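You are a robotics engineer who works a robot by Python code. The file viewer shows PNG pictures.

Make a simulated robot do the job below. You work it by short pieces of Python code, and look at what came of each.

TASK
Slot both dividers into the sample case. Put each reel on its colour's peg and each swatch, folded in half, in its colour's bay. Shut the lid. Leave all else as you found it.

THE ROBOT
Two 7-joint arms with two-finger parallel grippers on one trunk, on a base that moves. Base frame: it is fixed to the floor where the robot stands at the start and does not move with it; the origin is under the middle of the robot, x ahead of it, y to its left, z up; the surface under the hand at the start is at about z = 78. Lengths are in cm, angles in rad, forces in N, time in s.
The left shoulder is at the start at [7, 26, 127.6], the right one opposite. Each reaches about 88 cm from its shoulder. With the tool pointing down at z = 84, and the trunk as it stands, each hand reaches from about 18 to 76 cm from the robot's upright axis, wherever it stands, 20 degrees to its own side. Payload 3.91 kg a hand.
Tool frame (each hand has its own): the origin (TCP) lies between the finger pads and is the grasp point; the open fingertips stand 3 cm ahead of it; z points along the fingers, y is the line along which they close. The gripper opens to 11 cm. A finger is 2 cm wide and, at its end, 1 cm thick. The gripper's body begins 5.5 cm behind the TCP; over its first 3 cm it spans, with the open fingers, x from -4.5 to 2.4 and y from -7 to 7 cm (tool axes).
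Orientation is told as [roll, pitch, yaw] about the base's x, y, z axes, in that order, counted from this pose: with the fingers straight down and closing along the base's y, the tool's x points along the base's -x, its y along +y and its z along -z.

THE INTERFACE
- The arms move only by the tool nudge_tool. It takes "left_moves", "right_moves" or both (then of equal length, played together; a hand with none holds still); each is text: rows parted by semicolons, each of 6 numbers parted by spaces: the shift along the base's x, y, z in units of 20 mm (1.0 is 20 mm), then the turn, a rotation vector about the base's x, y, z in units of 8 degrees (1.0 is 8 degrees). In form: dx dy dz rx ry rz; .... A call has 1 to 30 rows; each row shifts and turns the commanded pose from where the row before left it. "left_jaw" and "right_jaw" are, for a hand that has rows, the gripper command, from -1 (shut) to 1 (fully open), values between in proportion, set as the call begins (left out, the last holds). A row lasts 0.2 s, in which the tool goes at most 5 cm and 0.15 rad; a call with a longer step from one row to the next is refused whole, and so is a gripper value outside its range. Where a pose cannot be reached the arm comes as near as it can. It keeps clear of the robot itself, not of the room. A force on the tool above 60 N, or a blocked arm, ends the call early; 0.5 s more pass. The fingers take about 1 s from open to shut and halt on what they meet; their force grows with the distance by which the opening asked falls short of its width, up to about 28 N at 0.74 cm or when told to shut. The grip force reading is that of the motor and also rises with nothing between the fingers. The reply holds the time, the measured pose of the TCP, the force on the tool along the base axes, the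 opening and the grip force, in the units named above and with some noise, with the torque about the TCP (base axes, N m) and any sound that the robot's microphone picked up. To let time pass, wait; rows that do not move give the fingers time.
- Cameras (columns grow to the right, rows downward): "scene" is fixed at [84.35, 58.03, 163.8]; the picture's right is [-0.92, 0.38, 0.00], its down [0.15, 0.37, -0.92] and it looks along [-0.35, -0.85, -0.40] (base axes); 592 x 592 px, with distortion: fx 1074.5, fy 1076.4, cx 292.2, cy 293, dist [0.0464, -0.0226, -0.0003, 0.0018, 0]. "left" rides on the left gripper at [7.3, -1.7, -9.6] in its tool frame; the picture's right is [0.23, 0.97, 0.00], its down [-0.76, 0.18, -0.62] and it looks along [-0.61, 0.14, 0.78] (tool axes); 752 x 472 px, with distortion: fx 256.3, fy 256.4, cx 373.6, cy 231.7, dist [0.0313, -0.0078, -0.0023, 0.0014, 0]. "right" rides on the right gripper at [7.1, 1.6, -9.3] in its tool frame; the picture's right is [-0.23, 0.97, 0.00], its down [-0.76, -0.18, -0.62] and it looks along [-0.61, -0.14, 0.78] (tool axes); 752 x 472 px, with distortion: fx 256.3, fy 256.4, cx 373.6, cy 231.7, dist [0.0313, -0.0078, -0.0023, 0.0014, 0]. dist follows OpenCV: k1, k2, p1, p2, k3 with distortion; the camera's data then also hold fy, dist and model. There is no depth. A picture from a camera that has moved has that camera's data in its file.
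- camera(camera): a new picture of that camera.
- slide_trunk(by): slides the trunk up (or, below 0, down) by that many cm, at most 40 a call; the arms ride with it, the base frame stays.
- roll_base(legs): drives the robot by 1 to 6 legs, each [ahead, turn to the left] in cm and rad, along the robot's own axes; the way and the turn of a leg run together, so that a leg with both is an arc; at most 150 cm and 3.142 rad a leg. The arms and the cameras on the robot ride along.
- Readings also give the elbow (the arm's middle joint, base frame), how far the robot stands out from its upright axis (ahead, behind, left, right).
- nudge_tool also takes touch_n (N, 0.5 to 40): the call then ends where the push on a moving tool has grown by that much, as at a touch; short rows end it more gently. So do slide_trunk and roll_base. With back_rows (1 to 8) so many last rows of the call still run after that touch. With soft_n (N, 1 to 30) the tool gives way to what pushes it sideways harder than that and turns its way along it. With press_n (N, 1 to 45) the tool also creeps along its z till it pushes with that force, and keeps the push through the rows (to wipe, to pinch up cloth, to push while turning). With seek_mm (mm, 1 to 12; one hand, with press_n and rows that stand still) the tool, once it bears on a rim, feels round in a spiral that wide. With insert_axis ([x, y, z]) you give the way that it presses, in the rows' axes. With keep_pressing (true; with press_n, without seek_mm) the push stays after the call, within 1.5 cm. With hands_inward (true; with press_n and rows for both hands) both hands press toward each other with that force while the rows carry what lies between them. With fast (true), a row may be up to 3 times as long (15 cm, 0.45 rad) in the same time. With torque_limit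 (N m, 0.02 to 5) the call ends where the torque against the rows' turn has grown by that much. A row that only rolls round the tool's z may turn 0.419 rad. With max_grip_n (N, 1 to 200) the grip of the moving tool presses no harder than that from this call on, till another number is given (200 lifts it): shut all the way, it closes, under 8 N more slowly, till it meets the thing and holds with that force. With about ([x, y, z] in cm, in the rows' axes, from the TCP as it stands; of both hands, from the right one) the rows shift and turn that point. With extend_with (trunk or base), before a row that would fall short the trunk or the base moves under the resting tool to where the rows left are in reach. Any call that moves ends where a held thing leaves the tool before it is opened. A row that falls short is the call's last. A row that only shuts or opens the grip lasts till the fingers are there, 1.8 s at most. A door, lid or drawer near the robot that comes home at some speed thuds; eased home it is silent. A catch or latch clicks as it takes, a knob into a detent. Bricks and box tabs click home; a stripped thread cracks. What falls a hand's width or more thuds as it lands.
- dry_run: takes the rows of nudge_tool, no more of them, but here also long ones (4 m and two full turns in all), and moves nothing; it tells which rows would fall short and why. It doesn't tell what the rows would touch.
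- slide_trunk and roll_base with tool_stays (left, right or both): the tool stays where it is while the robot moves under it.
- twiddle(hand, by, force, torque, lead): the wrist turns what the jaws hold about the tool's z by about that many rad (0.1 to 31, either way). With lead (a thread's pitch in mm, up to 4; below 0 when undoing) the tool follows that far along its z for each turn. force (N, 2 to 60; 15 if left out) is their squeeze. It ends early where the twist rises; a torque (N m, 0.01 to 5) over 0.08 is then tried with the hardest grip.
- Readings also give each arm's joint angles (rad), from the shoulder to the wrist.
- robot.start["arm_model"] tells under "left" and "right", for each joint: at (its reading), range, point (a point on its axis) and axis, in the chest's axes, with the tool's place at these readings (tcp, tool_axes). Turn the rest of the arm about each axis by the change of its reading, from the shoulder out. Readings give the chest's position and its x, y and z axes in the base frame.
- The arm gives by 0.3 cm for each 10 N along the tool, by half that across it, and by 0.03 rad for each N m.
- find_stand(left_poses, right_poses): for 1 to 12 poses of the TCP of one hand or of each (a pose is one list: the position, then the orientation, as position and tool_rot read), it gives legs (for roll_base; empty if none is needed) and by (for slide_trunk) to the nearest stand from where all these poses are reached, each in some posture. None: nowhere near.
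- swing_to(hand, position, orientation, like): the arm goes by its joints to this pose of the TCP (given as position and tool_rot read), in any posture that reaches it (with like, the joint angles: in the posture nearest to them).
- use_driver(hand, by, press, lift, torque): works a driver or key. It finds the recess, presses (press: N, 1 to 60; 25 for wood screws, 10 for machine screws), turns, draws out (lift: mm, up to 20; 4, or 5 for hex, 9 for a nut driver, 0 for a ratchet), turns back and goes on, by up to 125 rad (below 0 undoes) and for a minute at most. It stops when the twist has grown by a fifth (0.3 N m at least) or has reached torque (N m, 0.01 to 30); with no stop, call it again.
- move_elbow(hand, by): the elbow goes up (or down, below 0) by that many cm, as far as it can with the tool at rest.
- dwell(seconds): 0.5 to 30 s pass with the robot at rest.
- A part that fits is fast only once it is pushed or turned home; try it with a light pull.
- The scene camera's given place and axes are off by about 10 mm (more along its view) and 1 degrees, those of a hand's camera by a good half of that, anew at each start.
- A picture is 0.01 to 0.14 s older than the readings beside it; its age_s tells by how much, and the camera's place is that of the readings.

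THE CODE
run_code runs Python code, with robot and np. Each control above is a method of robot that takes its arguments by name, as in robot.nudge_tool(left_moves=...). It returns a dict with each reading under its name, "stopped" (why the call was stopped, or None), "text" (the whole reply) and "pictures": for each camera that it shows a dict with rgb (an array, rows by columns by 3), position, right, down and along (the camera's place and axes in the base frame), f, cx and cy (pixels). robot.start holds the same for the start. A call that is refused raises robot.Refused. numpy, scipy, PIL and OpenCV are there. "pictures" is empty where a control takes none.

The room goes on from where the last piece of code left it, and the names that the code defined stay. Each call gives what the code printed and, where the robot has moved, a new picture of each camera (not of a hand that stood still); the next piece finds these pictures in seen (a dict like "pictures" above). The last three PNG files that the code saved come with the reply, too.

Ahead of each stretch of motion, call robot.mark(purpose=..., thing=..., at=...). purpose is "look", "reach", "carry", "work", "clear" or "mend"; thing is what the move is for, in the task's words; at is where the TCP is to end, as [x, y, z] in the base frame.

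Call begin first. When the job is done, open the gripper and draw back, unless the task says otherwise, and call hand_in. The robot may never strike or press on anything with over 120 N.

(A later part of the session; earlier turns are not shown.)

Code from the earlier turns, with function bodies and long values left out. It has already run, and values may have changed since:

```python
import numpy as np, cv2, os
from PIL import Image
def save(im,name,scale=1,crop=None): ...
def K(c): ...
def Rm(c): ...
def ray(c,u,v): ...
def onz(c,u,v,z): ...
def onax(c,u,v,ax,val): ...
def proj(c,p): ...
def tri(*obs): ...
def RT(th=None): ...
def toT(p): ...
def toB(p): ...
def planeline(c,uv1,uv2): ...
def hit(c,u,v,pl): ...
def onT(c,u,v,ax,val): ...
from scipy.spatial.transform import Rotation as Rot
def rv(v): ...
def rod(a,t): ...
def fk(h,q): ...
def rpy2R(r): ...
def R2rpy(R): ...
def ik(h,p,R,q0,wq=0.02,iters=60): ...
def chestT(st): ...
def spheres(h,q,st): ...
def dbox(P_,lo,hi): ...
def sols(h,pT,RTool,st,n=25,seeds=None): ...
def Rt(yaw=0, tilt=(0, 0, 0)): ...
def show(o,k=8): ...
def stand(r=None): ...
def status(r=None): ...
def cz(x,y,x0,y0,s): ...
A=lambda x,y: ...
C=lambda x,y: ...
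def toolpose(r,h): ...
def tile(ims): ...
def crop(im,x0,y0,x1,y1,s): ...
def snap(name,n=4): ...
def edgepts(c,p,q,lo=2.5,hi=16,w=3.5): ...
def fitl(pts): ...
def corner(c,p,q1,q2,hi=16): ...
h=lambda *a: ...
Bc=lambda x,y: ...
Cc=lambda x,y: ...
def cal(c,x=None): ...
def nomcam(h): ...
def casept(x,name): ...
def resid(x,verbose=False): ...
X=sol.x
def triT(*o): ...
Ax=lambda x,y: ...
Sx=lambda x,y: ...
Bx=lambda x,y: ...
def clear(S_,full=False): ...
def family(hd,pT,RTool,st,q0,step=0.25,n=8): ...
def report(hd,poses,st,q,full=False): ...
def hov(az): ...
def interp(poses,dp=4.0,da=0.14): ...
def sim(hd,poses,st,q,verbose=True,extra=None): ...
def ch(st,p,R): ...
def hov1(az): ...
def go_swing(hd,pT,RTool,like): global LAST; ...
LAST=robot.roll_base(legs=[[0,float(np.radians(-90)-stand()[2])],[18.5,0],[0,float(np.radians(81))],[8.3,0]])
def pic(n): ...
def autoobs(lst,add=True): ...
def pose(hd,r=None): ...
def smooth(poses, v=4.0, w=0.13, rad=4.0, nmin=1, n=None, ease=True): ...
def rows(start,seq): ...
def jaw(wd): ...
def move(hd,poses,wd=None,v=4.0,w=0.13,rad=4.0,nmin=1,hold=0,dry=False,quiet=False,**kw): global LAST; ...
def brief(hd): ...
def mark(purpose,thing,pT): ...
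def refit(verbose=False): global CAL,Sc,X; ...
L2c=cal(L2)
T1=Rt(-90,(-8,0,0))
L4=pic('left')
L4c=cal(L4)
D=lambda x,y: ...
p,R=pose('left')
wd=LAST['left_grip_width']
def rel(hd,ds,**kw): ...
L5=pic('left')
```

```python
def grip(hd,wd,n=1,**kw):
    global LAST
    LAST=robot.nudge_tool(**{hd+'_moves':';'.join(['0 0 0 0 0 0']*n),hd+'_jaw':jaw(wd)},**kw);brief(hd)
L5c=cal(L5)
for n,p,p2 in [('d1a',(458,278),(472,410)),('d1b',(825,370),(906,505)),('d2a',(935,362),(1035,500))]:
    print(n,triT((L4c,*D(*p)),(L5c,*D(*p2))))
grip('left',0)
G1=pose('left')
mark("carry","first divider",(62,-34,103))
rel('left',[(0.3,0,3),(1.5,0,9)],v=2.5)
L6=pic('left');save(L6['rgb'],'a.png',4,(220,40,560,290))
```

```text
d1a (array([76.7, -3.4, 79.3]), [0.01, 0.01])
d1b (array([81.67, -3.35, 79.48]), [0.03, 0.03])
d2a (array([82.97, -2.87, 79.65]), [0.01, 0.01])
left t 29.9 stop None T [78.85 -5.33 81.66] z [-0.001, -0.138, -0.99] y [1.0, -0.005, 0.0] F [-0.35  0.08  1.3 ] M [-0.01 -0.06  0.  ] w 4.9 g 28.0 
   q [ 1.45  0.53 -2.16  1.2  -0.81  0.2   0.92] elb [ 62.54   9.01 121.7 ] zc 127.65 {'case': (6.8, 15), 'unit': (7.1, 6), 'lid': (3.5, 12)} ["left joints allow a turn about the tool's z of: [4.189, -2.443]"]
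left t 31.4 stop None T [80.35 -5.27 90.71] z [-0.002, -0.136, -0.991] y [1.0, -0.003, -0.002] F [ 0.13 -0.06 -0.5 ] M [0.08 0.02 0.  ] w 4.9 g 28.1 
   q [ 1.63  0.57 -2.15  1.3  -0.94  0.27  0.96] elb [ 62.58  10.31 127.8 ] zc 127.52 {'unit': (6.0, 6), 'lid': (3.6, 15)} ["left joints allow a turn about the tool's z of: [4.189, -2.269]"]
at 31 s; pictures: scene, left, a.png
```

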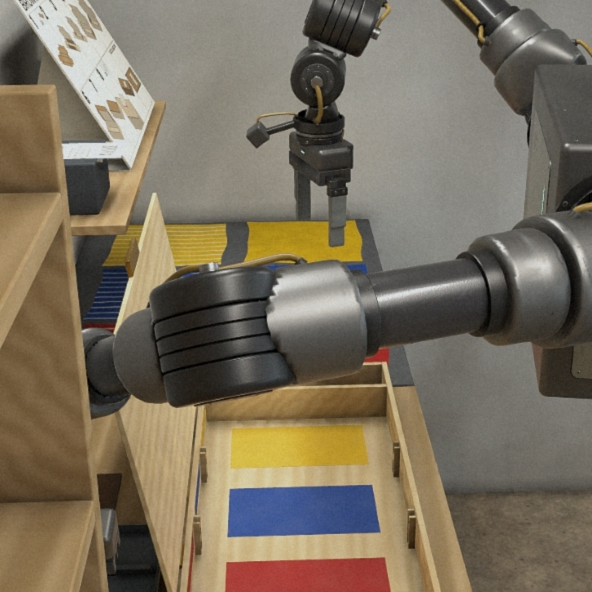

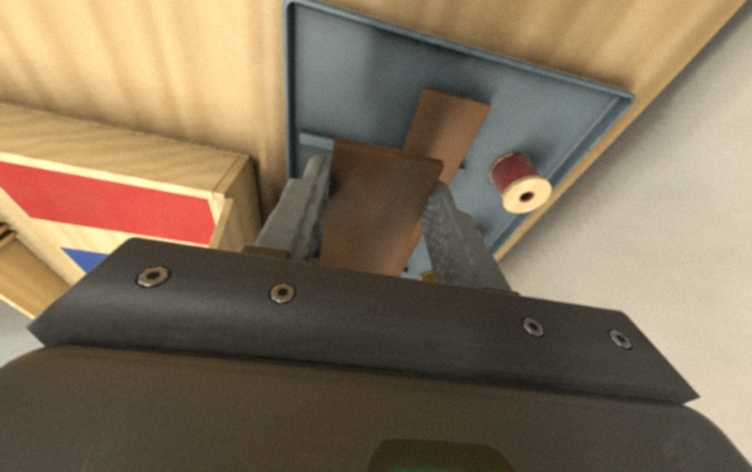

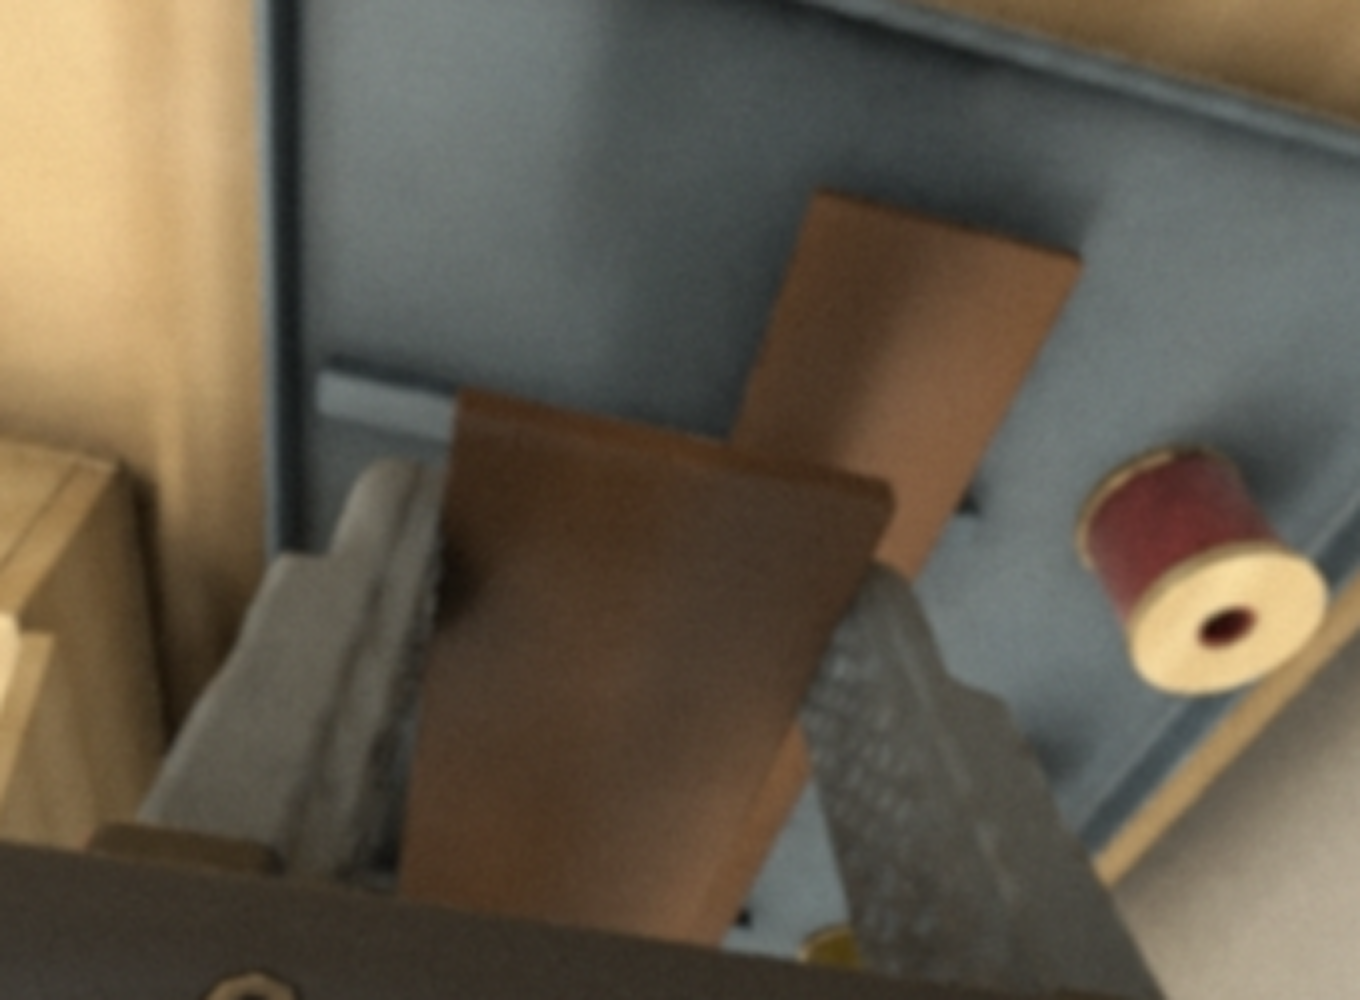

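```python
def divpts(G,cen):
    p,R=G;return np.array([[*(R.T@(np.array(cen)+[x,y,0]-p)),0.3] for y in np.linspace(-13.9,13.9,12) for x in(-2.3,0,2.3)])
def handover_plan(G,cen,az=18,hc=(51.5,-38,102)):
    u=np.array([np.cos(np.radians(az)),np.sin(np.radians(az)),0]);Z=np.array([0,0,1.]);M=np.c_[Z,u,np.cross(Z,u)]
    pf=np.array(hc)+M@(G[0]-np.array(cen));w=Rot.from_matrix(M).as_rotvec();Rf=lambda f:rv(w*f)@G[1]
    return pf,Rf
cen1=(78.85,-17.2,79.4);pf,Rf=handover_plan(G1,cen1);print(pf,Rf(1).T)
path=[((81.5,-5.3,106),Rf(0)),((81.5,-6,118),Rf(0.08)),((73,-14,120),Rf(0.35)),((64,-26,114),Rf(0.72)),(pf,Rf(1))]
seq=smooth([pose('left')]+path);print(len(seq))
q=sim('left',[pose('left')]+seq,stand(),LAST['left_joint angles'],extra=divpts(G1,cen1))
move('left',path,dry=True)
```

```text
[ 62.09 -32.18 102.  ] [[ 0.98  0.18  0.01]
 [-0.   -0.    1.  ]
 [ 0.18 -0.98 -0.  ]]
22
[80.49 -5.28 92.65] ok [ 1.67  0.58 -2.14  1.32 -0.97  0.28  0.97] elb [ 62.49  10.61 129.07] {'unit': (6.0, 6), 'lid': (3.5, 15)}
[80.76 -5.28 96.14] ok [ 1.73  0.58 -2.14  1.35 -1.02  0.31  0.97] elb [ 62.2   10.94 131.27] {'unit': (5.9, 6), 'lid': (3.4, 15)}
[ 81.05  -5.29 100.01] ok [ 1.81  0.59 -2.13  1.36 -1.08  0.36  0.97] elb [ 61.82  11.1  133.63] {'unit': (6.1, 6), 'lid': (3.3, 15)}
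[ 81.32  -5.31 103.89] ok [ 1.88  0.58 -2.12  1.36 -1.13  0.41  0.97] elb [ 61.34  11.08 135.94] {'unit': (6.5, 6), 'lid': (3.2, 15)}
[ 81.48  -5.42 107.77] ok [ 1.95  0.59 -2.11  1.37 -1.17  0.44  0.95] elb [ 60.63  11.35 138.14] {'unit': (6.9, 6), 'lid': (3.6, 19)}
[ 81.5   -5.63 111.65] ok [ 2.02  0.6  -2.1   1.39 -1.19  0.47  0.93] elb [ 59.67  11.93 140.2 ] {'unit': (7.4, 6), 'lid': (2.3, 19)}
[ 81.4   -5.95 115.52] ok [ 2.08  0.62 -2.08  1.41 -1.21  0.5   0.91] elb [ 58.6   12.54 142.12] {'unit': (7.8, 7), 'lid': (1.5, 19)}
[ 80.01  -7.4  118.24] ok [ 2.13  0.68 -2.02  1.54 -1.18  0.45  0.95] elb [ 57.08  14.79 142.92] {'unit': (7.9, 7), 'lid': (2.8, 43)}
[ 77.97  -9.33 118.83] ok [ 2.13  0.75 -1.95  1.71 -1.1   0.35  1.  ] elb [ 55.93  17.21 142.29] {'unit': (8.0, 8), 'lid': (2.7, 46)}
[ 75.9  -11.27 119.32] ok [ 2.13  0.81 -1.9   1.86 -1.03  0.26  1.04] elb [ 55.01  19.06 141.54] {'lid': (2.9, 49)}
[ 73.88 -13.24 119.65] ok [ 2.11  0.86 -1.87  1.99 -0.95  0.17  1.05] elb [ 54.36  20.43 140.69] {'lid': (3.1, 52)}
[ 72.07 -15.28 119.29] ok [ 2.08  0.89 -1.84  2.11 -0.86  0.05  1.04] elb [ 54.18  21.32 139.47] {'lid': (3.5, 53)}
[ 70.45 -17.4  118.3 ] ok [ 2.02  0.91 -1.83  2.2  -0.76 -0.08  0.99] elb [ 54.45  21.78 137.84] {'lid': (3.7, 53)}
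[ 68.85 -19.53 117.23] ok [ 1.94  0.92 -1.82  2.27 -0.65 -0.21  0.89] elb [ 54.98  21.9  135.93] {'lid': (4.1, 54)}
[ 67.25 -21.66 116.17] ok [ 1.84  0.92 -1.81  2.32 -0.52 -0.33  0.75] elb [ 55.69  21.76 133.62] {'lid': (4.9, 54)}
[ 65.66 -23.79 115.1 ] ok [ 1.72  0.91 -1.8   2.36 -0.38 -0.43  0.56] elb [ 56.46  21.36 130.75] {'lid': (6.2, 54)}
[ 64.34 -25.76 113.62] ok [ 1.57  0.89 -1.78  2.37 -0.2  -0.48  0.31] elb [ 57.01  20.86 126.91] {'unit': (8.0, 6), 'lid': (6.2, 18)}
[ 63.57 -27.4  111.29] ok [ 1.39  0.87 -1.76  2.33 -0.01 -0.46  0.01] elb [ 56.98  20.3  122.24] {'lid': (5.6, 18)}
[ 63.12 -28.85 108.47] ok [ 1.23  0.84 -1.75  2.26  0.15 -0.35 -0.25] elb [ 56.54  19.42 117.89] {'lid': (4.6, 18)}
[ 62.67 -30.3  105.66] ok [ 1.12  0.79 -1.76  2.16  0.26 -0.21 -0.45] elb [ 56.09  18.12 114.36] {'lid': (3.5, 18)}
[ 62.29 -31.53 103.27] ok [ 1.04  0.74 -1.77  2.06  0.33 -0.07 -0.57] elb [ 55.79  16.72 111.86] {'lid': (2.6, 18)}
[ 62.09 -32.18 102.  ] ok [ 1.01  0.71 -1.77  2.01  0.36  0.01 -0.63] elb [ 55.66  15.86 110.66] {'lid': (2.2, 18)}
worst {'unit': (5.9, 6, 1), 'lid': (1.5, 19, 6)}
22 every row is in reach
at 31 s; pictures: scene
```

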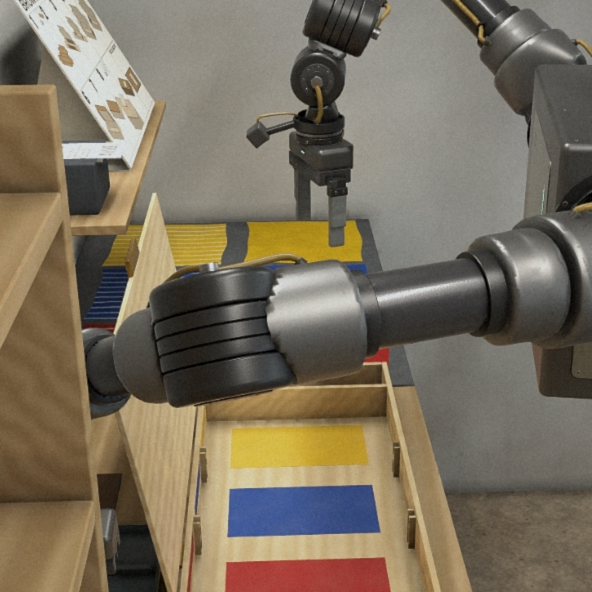

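```python
HC=(49.5,-38,102);pf,Rf=handover_plan(G1,cen1,18,HC)
path=[((82.7,-5.3,106),Rf(0)),((83,-6,119.5),Rf(0.06)),((73,-14,121.5),Rf(0.35)),((63,-26,115),Rf(0.72)),(pf,Rf(1))]
q=sim('left',[pose('left')]+smooth([pose('left')]+path),stand(),LAST['left_joint angles'],False,extra=divpts(G1,cen1))
move('left',path)
S4=pic('scene');R4=pic('right');save(S4['rgb'],'a.png',2)
```

```text
worst {'unit': (6.0, 6, 0), 'lid': (3.2, 19, 6)}
left t 36.3 stop None T [ 60.08 -32.27 101.92] z [0.173, -0.985, 0.003] y [-0.004, 0.003, 1.0] F [ 0.71  0.38 -0.7 ] M [ 0.02 -0.06 -0.08] w 4.9 g 28.1 
   q [ 0.96  0.72 -1.76  2.05  0.36 -0.02 -0.68] elb [ 54.83  16.15 109.7 ] zc 127.58 {'lid': (4.1, 18)} ["left joints allow a turn about the tool's z of: [2.269, -3.665]"]
at 36 s; pictures: scene, left, a.png
```

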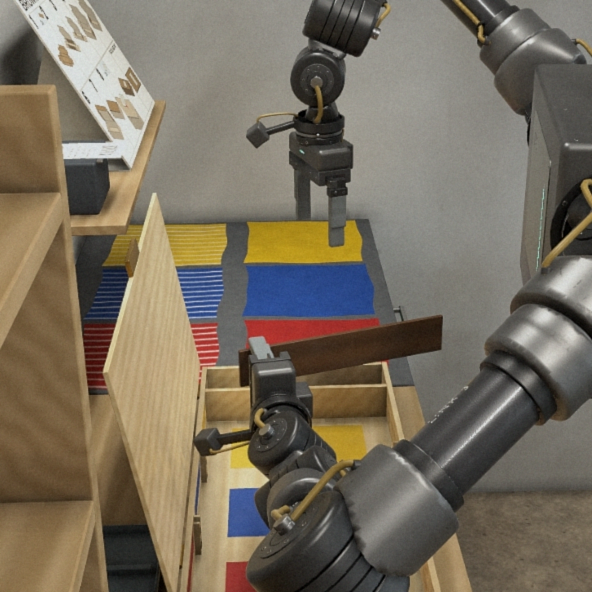

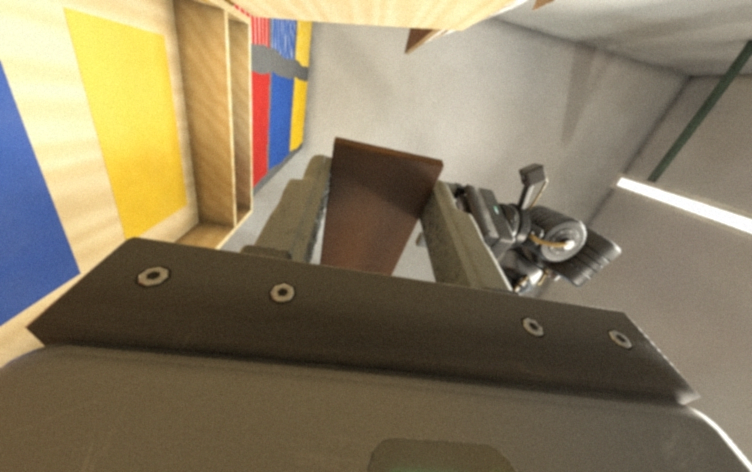

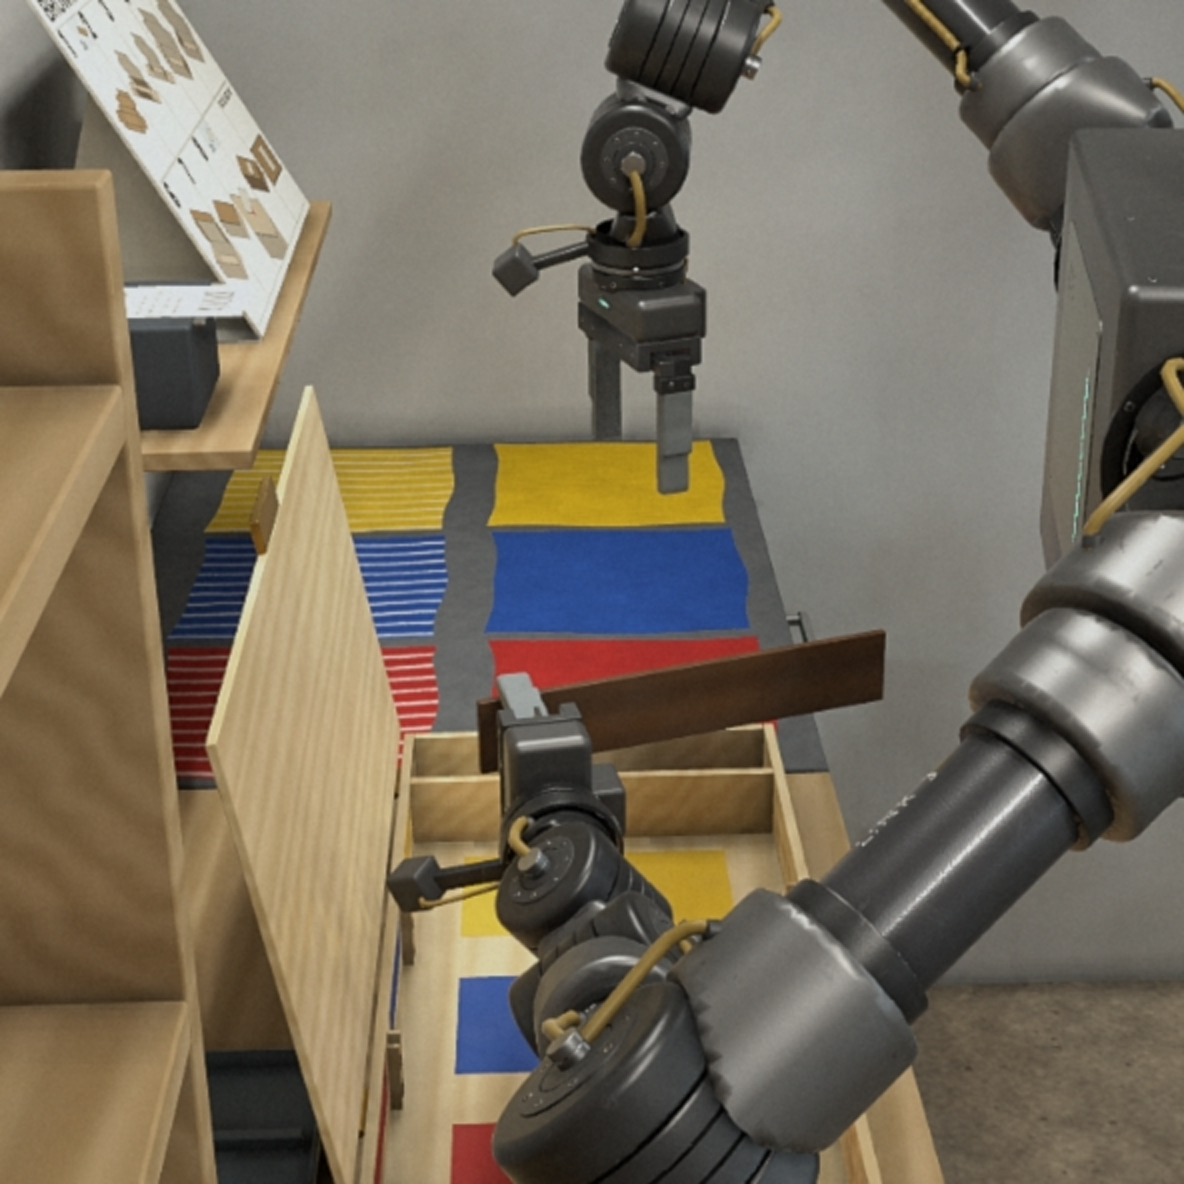

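```python
def overlay(c,pts,name=None,box=None,s=3,lines=None,col=(0,255,0)):
    cc=cal(c);im=c['rgb'];x0,y0,x1,y1=box or (0,0,im.shape[1],im.shape[0]);o=crop(im,x0,y0,x1,y1,s).copy()
    if len(pts):
        uv=(proj(cc,toB(np.array(pts,float)))-[x0,y0]+.5)*s-.5
        for u,v in uv: cv2.drawMarker(o,(int(round(u)),int(round(v))),col,cv2.MARKER_CROSS,9,1)
    for a,b in lines or []:
        uv=(proj(cc,toB(np.linspace(a,b,12)))-[x0,y0]+.5)*s-.5;cv2.polylines(o,[np.round(uv*16).astype(np.int32)],False,col,1,cv2.LINE_AA,4)
    if name:Image.fromarray(o).save(name)
    return o
def divcorners(G,cen,hd='left'):
    p,R=pose(hd);return np.array([p+R@G[1].T@(np.array(cen)+[x,y,z]-G[0]) for x,y,z in[(2.5,13.9,.2),(-2.5,13.9,.2),(2.5,-13.9,.2),(-2.5,-13.9,.2)]])
dc=divcorners(G1,cen1);print(dc)
overlay(S4,dc,'a.png',(225,300,460,400),6)
overlay(R4,dc,'b.png',(0,0,400,300),3)
```

```text
[[ 62.65 -33.6  104.42]
 [ 62.64 -33.62  99.42]
 [ 36.19 -42.12 104.49]
 [ 36.18 -42.14  99.49]]
at 36 s; pictures: a.png, b.png
```

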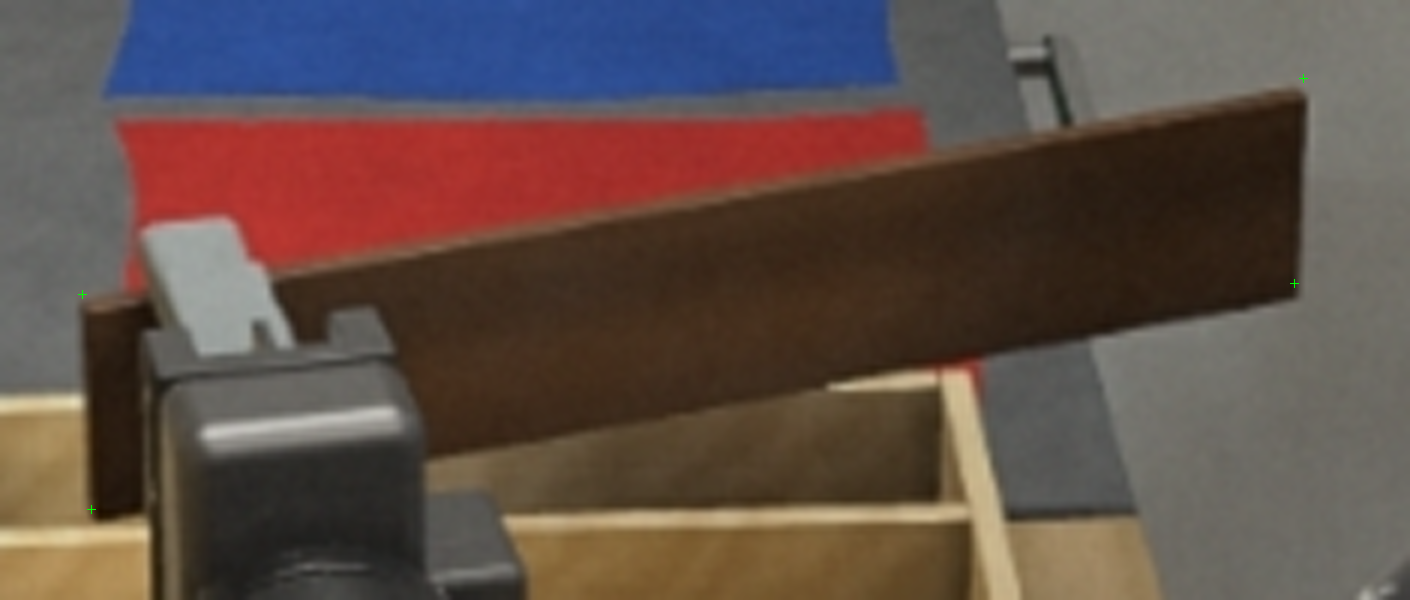

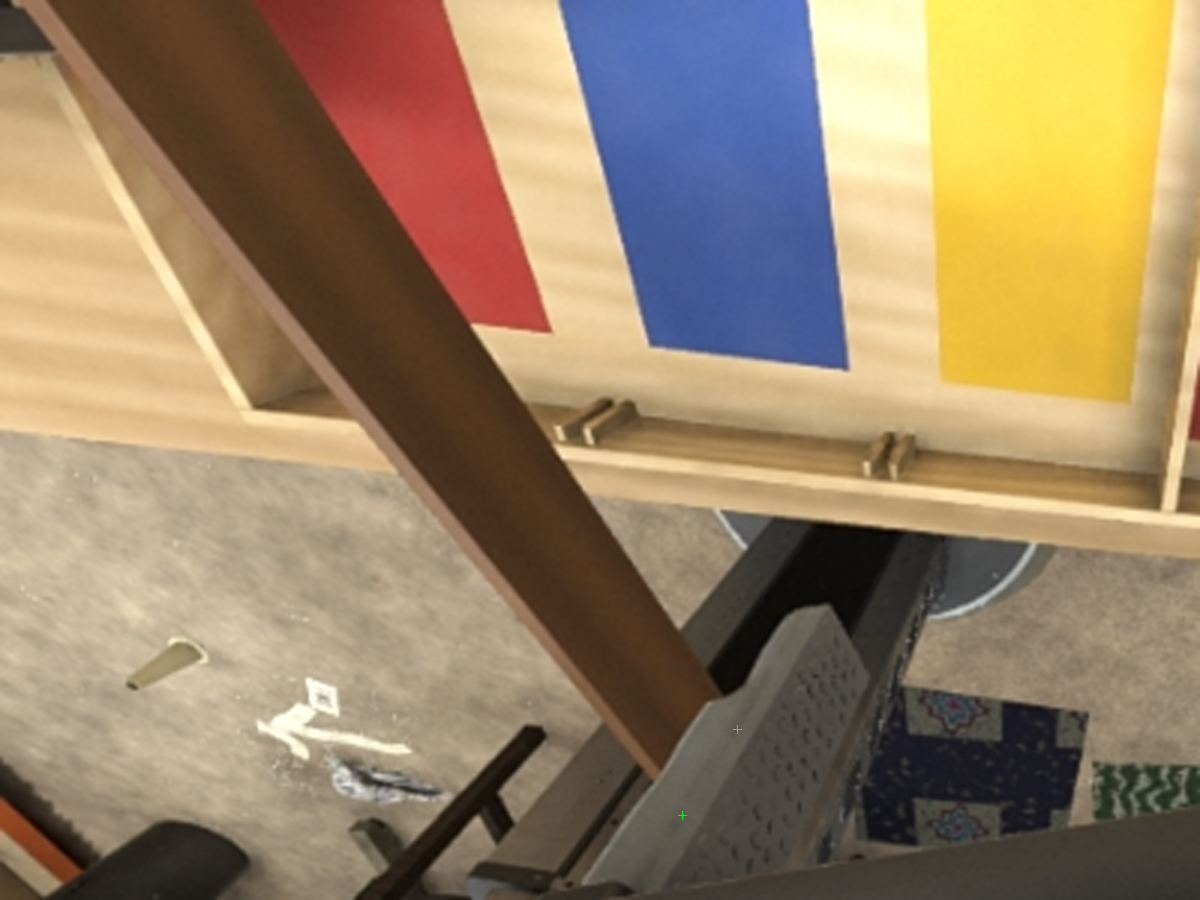

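```python
dcen=dc.mean(0);u_=dc[0]-dc[2];azd=np.degrees(np.arctan2(u_[1],u_[0]));print(dcen,azd)
RG=Rt(180+azd);pg=dcen+[0,-0.1,3.25]
mark("reach","first divider",pg)
path=[(pg+[0,-1,7.5],RG),(pg,RG)]
move('right',path,dry=True)
move('right',path,wd=3.2,v=3.5,rad=3)
R5=pic('right');S5=pic('scene');save(S5['rgb'],'a.png',5,(200,200,470,420))
```

```text
[ 49.42 -37.87 101.96] 17.842236079214086
8 every row is in reach
right t 38.6 stop None T [ 49.42 -37.93 105.16] z [-0.001, -0.003, -1.0] y [0.305, -0.953, 0.002] F [-0.15 -0.16 -0.1 ] M [ 0.01 -0.03  0.01] w 3.16 g 0.1 
   q [ 2.11  0.02 -2.04  2.27 -0.9   0.15  0.12] elb [ 51.17 -57.03 145.7 ] zc 127.52 {} ["right joints allow a turn about the tool's z of: [2.793, -2.967]"]
at 39 s; pictures: scene, right, a.png
```

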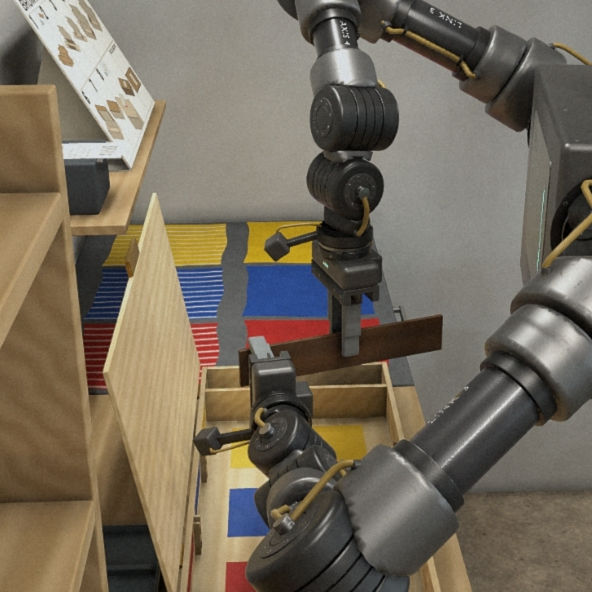

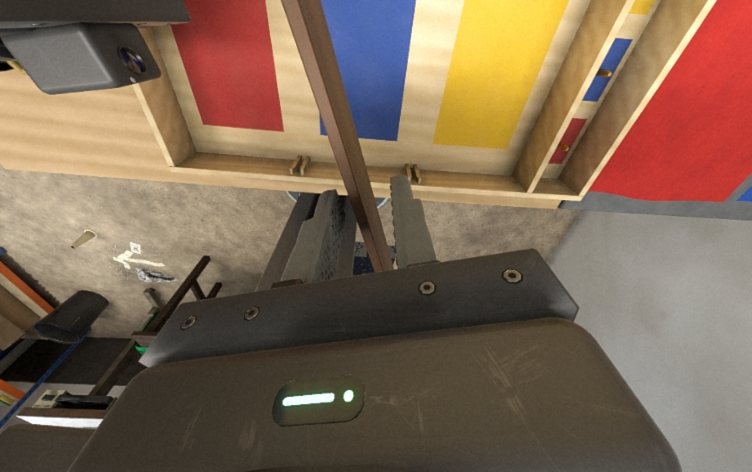

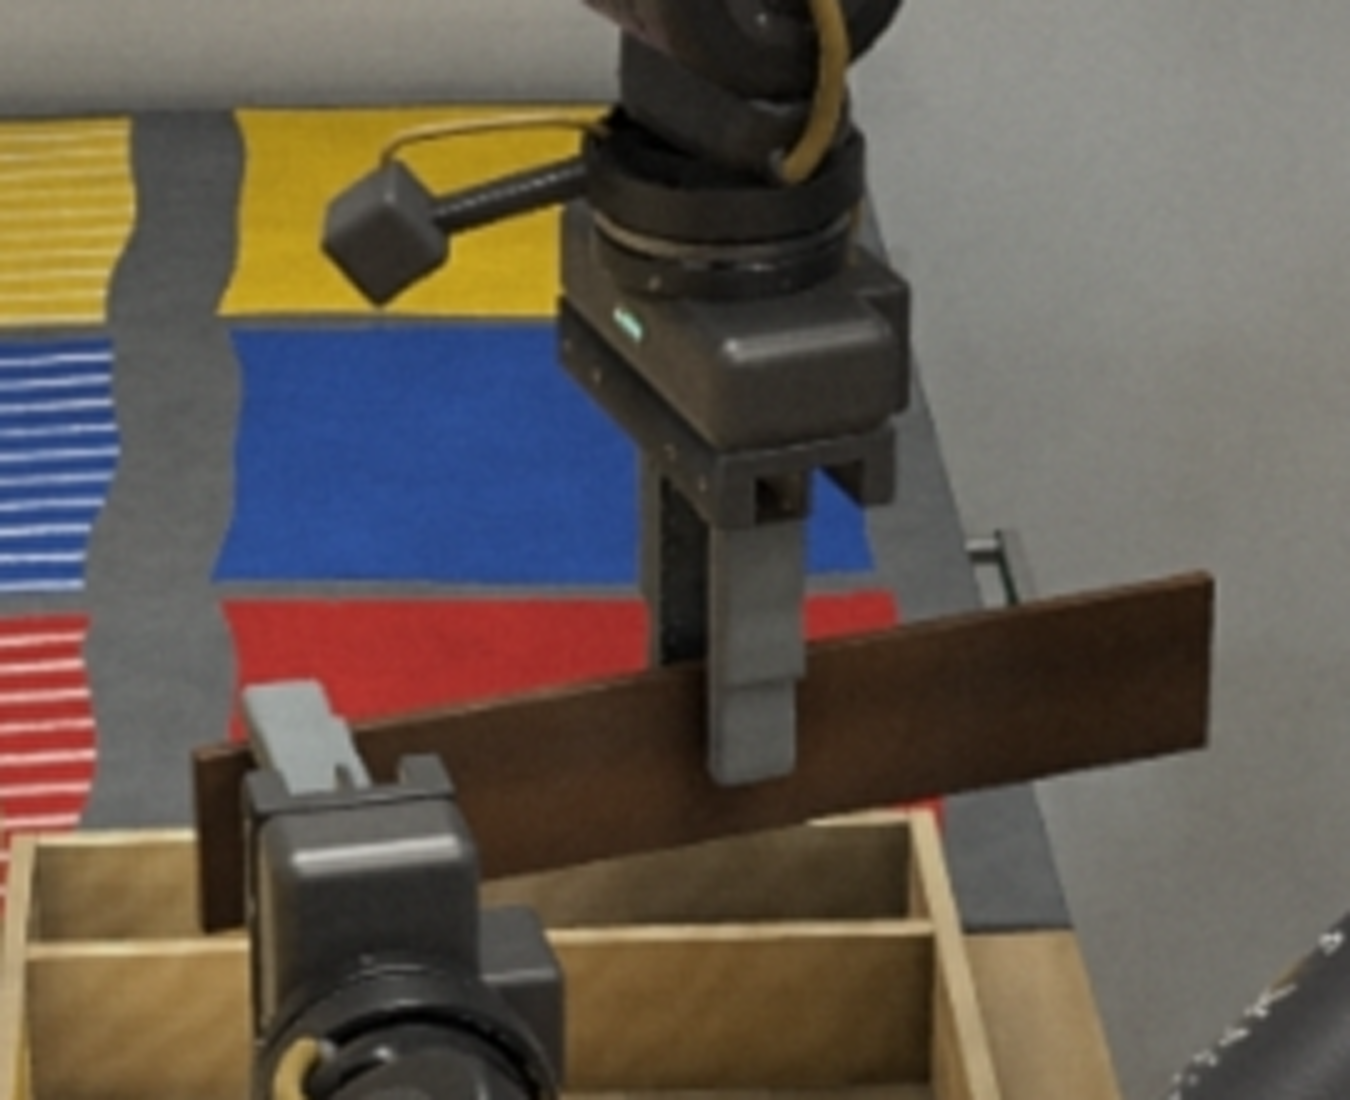

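```python
grip('right',0)
mark("clear","first divider",(56,-22,103))
grip('left',7.0)
p,R=pose('left')
path=[(p-R[:,2]*7,R),((62,-12,106),Rf(0.6)),((71,-2,104),Rf(0.15)),((80,-3.5,98),T1)]
q=sim('left',[pose('left')]+smooth([pose('left')]+path),stand(),LAST['left_joint angles'],True)
move('left',path,dry=True)
```

```text
right t 39.8 stop None T [ 49.36 -37.97 105.22] z [-0.004, -0.001, -1.0] y [0.311, -0.95, -0.0] F [-0.32  1.7   0.1 ] M [-0.01  0.03  0.16] w 0.5 g 28.1 
   q [ 2.11  0.02 -2.04  2.27 -0.9   0.15  0.11] elb [ 51.11 -57.16 145.7 ] zc 127.52 {} ["right joints allow a turn about the tool's z of: [2.793, -2.967]"]
left t 40.5 stop None T [ 60.04 -32.2  101.95] z [0.175, -0.985, 0.0] y [-0.0, 0.0, 1.0] F [0.47 0.18 0.  ] M [ 0.02  0.01 -0.06] w 7.0 g 0.0 
   q [ 0.96  0.72 -1.76  2.06  0.36 -0.03 -0.67] elb [ 54.83  16.15 109.7 ] zc 127.52 {'lid': (4.1, 18)} ["left joints allow a turn about the tool's z of: [2.269, -3.665]"]
[ 59.7  -30.25 101.95] ok [ 0.96  0.77 -1.76  2.09  0.36 -0.   -0.68] elb [ 54.01  17.95 110.27] {'lid': (4.5, 18)}
[ 59.18 -26.71 102.03] ok [ 0.96  0.87 -1.78  2.14  0.36  0.04 -0.68] elb [ 52.32  21.04 111.59] {'lid': (5.1, 18)}
[ 59.33 -23.19 102.6 ] ok [ 0.98  0.98 -1.79  2.21  0.33 -0.01 -0.6 ] elb [ 50.64  24.12 113.9 ] {'lid': (6.0, 18)}
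[ 59.86 -20.94 103.28] ok [ 1.04  1.06 -1.79  2.28  0.26 -0.11 -0.49] elb [ 49.67  25.98 116.08] {'lid': (7.3, 18)}
[ 60.4  -18.7  103.96] ok [ 1.11  1.13 -1.79  2.34  0.17 -0.19 -0.35] elb [ 48.65  27.59 118.37] {}
[ 60.93 -16.47 104.64] ok [ 1.19  1.19 -1.79  2.38  0.05 -0.26 -0.18] elb [ 47.61  28.93 120.67] {}
[ 61.47 -14.23 105.32] ok [ 1.3   1.24 -1.78  2.41 -0.11 -0.3   0.01] elb [ 46.61  29.98 122.84] {}
[ 62.21 -12.18 105.75] ok [ 1.41  1.27 -1.78  2.42 -0.28 -0.31  0.22] elb [ 46.07  30.52 124.62] {}
[ 63.35 -10.5  105.7 ] ok [ 1.5   1.27 -1.77  2.4  -0.45 -0.29  0.4 ] elb [ 46.39  30.42 125.93] {}
[ 64.69  -9.01 105.4 ] ok [ 1.58  1.25 -1.77  2.36 -0.6  -0.26  0.56] elb [ 47.27  29.9  127.03] {}
[ 66.03  -7.52 105.1 ] ok [ 1.64  1.21 -1.77  2.31 -0.74 -0.21  0.7 ] elb [ 48.35  29.18 128.08] {}
[ 67.38  -6.03 104.81] ok [ 1.7   1.17 -1.78  2.24 -0.86 -0.14  0.81] elb [ 49.55  28.27 129.07] {'lid': (7.4, 17)}
[ 68.72  -4.53 104.51] ok [ 1.74  1.12 -1.79  2.16 -0.97 -0.07  0.89] elb [ 50.84  27.2  130.  ] {'lid': (6.9, 17)}
[ 70.12  -3.09 104.16] ok [ 1.77  1.07 -1.81  2.06 -1.06 -0.    0.94] elb [ 52.24  25.89 130.83] {'unit': (7.2, 9), 'lid': (6.9, 17)}
[ 72.46  -2.41 102.96] ok [ 1.76  0.98 -1.83  1.91 -1.13  0.06  0.97] elb [ 54.6   23.48 131.23] {'unit': (5.5, 9), 'lid': (6.7, 17)}
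[ 75.74  -2.79 100.84] ok [ 1.73  0.85 -1.87  1.7  -1.16  0.12  0.95] elb [ 57.64  19.74 130.92] {'unit': (4.4, 8), 'lid': (6.3, 16)}
[78.53 -3.25 98.98] ok [ 1.7   0.74 -1.9   1.5  -1.19  0.19  0.92] elb [ 60.    16.01 130.34] {'unit': (4.6, 7), 'lid': (5.6, 15)}
[80.  -3.5 98. ] ok [ 1.68  0.67 -1.92  1.37 -1.2   0.23  0.89] elb [ 61.17  13.72 129.92] {'unit': (5.2, 6), 'lid': (5.0, 15)}
worst {'lid': (4.5, 18, 0), 'unit': (4.4, 8, 15)}
18 every row is in reach
at 41 s; pictures: scene, right, left
```

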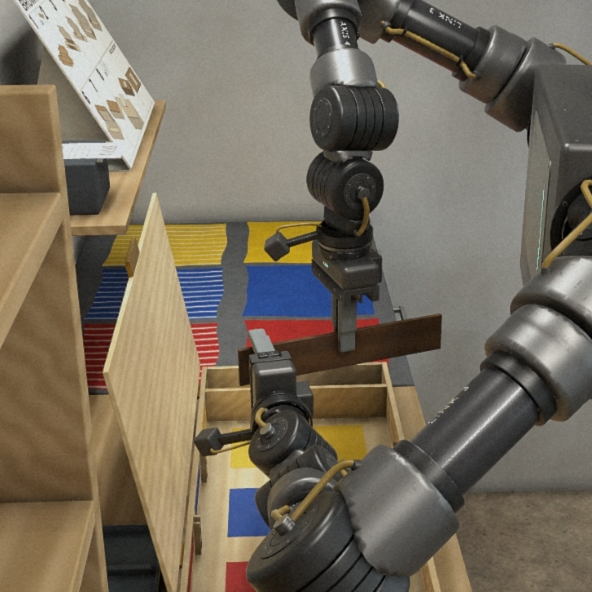

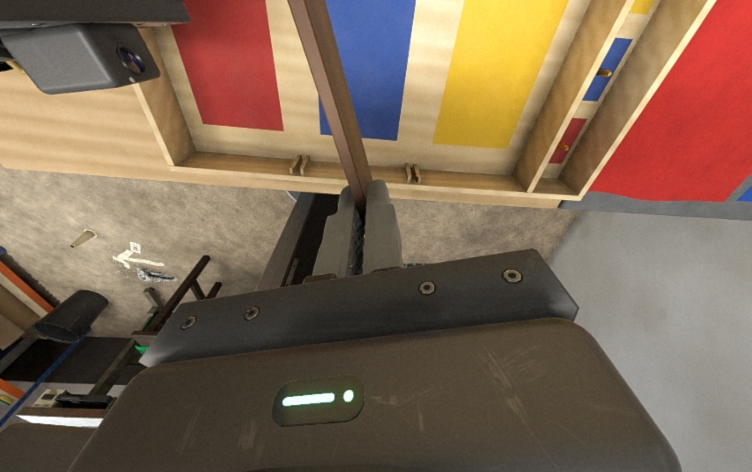

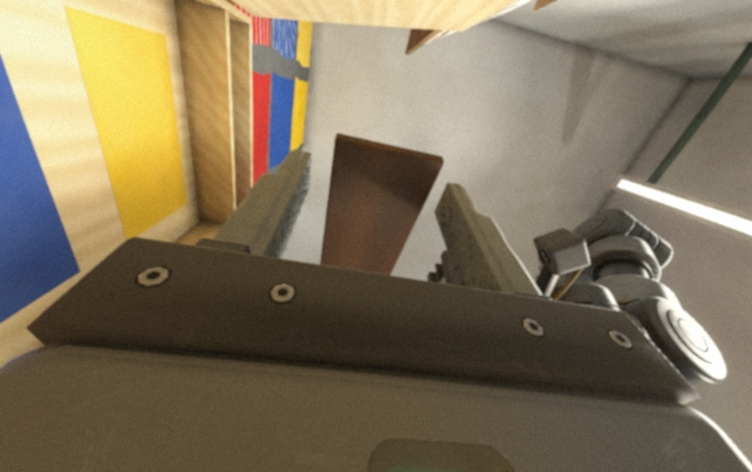

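```python
mark("clear","first divider",(81,-4.5,98))
path=[(p-R[:,2]*7,R),((62,-13,106),Rf(0.6)),((71,-4,104),Rf(0.15)),((81,-4.5,98),T1)]
move('left',path)
def caseT(da,db,z): return np.array([X[0],X[1],0])+RT(X[2])@np.array([da,db,0])+[0,0,z]
RS=Rt(180+np.degrees(X[2]));ps=caseT(0,-8.04,90.4);print(ps)
mark("carry","first divider",ps-[0,0,6.2])
move('right',[(ps+[0,0,4],RS),(ps,RS)],v=3.5,rad=3)
R6=pic('right');S6=pic('scene');save(S6['rgb'],'a.png',6,(185,380,420,510))
save(R6['rgb'],'b.png',4,(230,0,530,280))
```

```text
left t 44.6 stop None T [80.94 -4.57 97.99] z [-0.0, -0.14, -0.99] y [1.0, -0.001, 0.0] F [-0.67  0.07  0.2 ] M [ 0.   -0.09  0.01] w 7.0 g 0.1 
   q [ 1.69  0.63 -1.95  1.32 -1.19  0.26  0.89] elb [ 61.75  12.24 130.1 ] zc 127.47 {'unit': (5.4, 6), 'lid': (4.1, 15)} ["left joints allow a turn about the tool's z of: [4.189, -2.269]"]
[ 54.98 -44.52  90.4 ]
right t 46.5 stop None T [ 55.05 -44.54  90.41] z [0.002, -0.0, -1.0] y [-0.003, -1.0, 0.0] F [ 0.13 -0.06  0.1 ] M [0.01 0.01 0.01] w 0.5 g 28.2 
   q [ 1.7   0.17 -2.2   1.99 -0.97 -0.12  0.01] elb [ 54.4  -63.61 130.6 ] zc 127.6 {'lid': (7.3, 18)} ["right joints allow a turn about the tool's z of: [2.967, -2.967]"]
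at 47 s; pictures: scene, right, left, a.png, b.png
```

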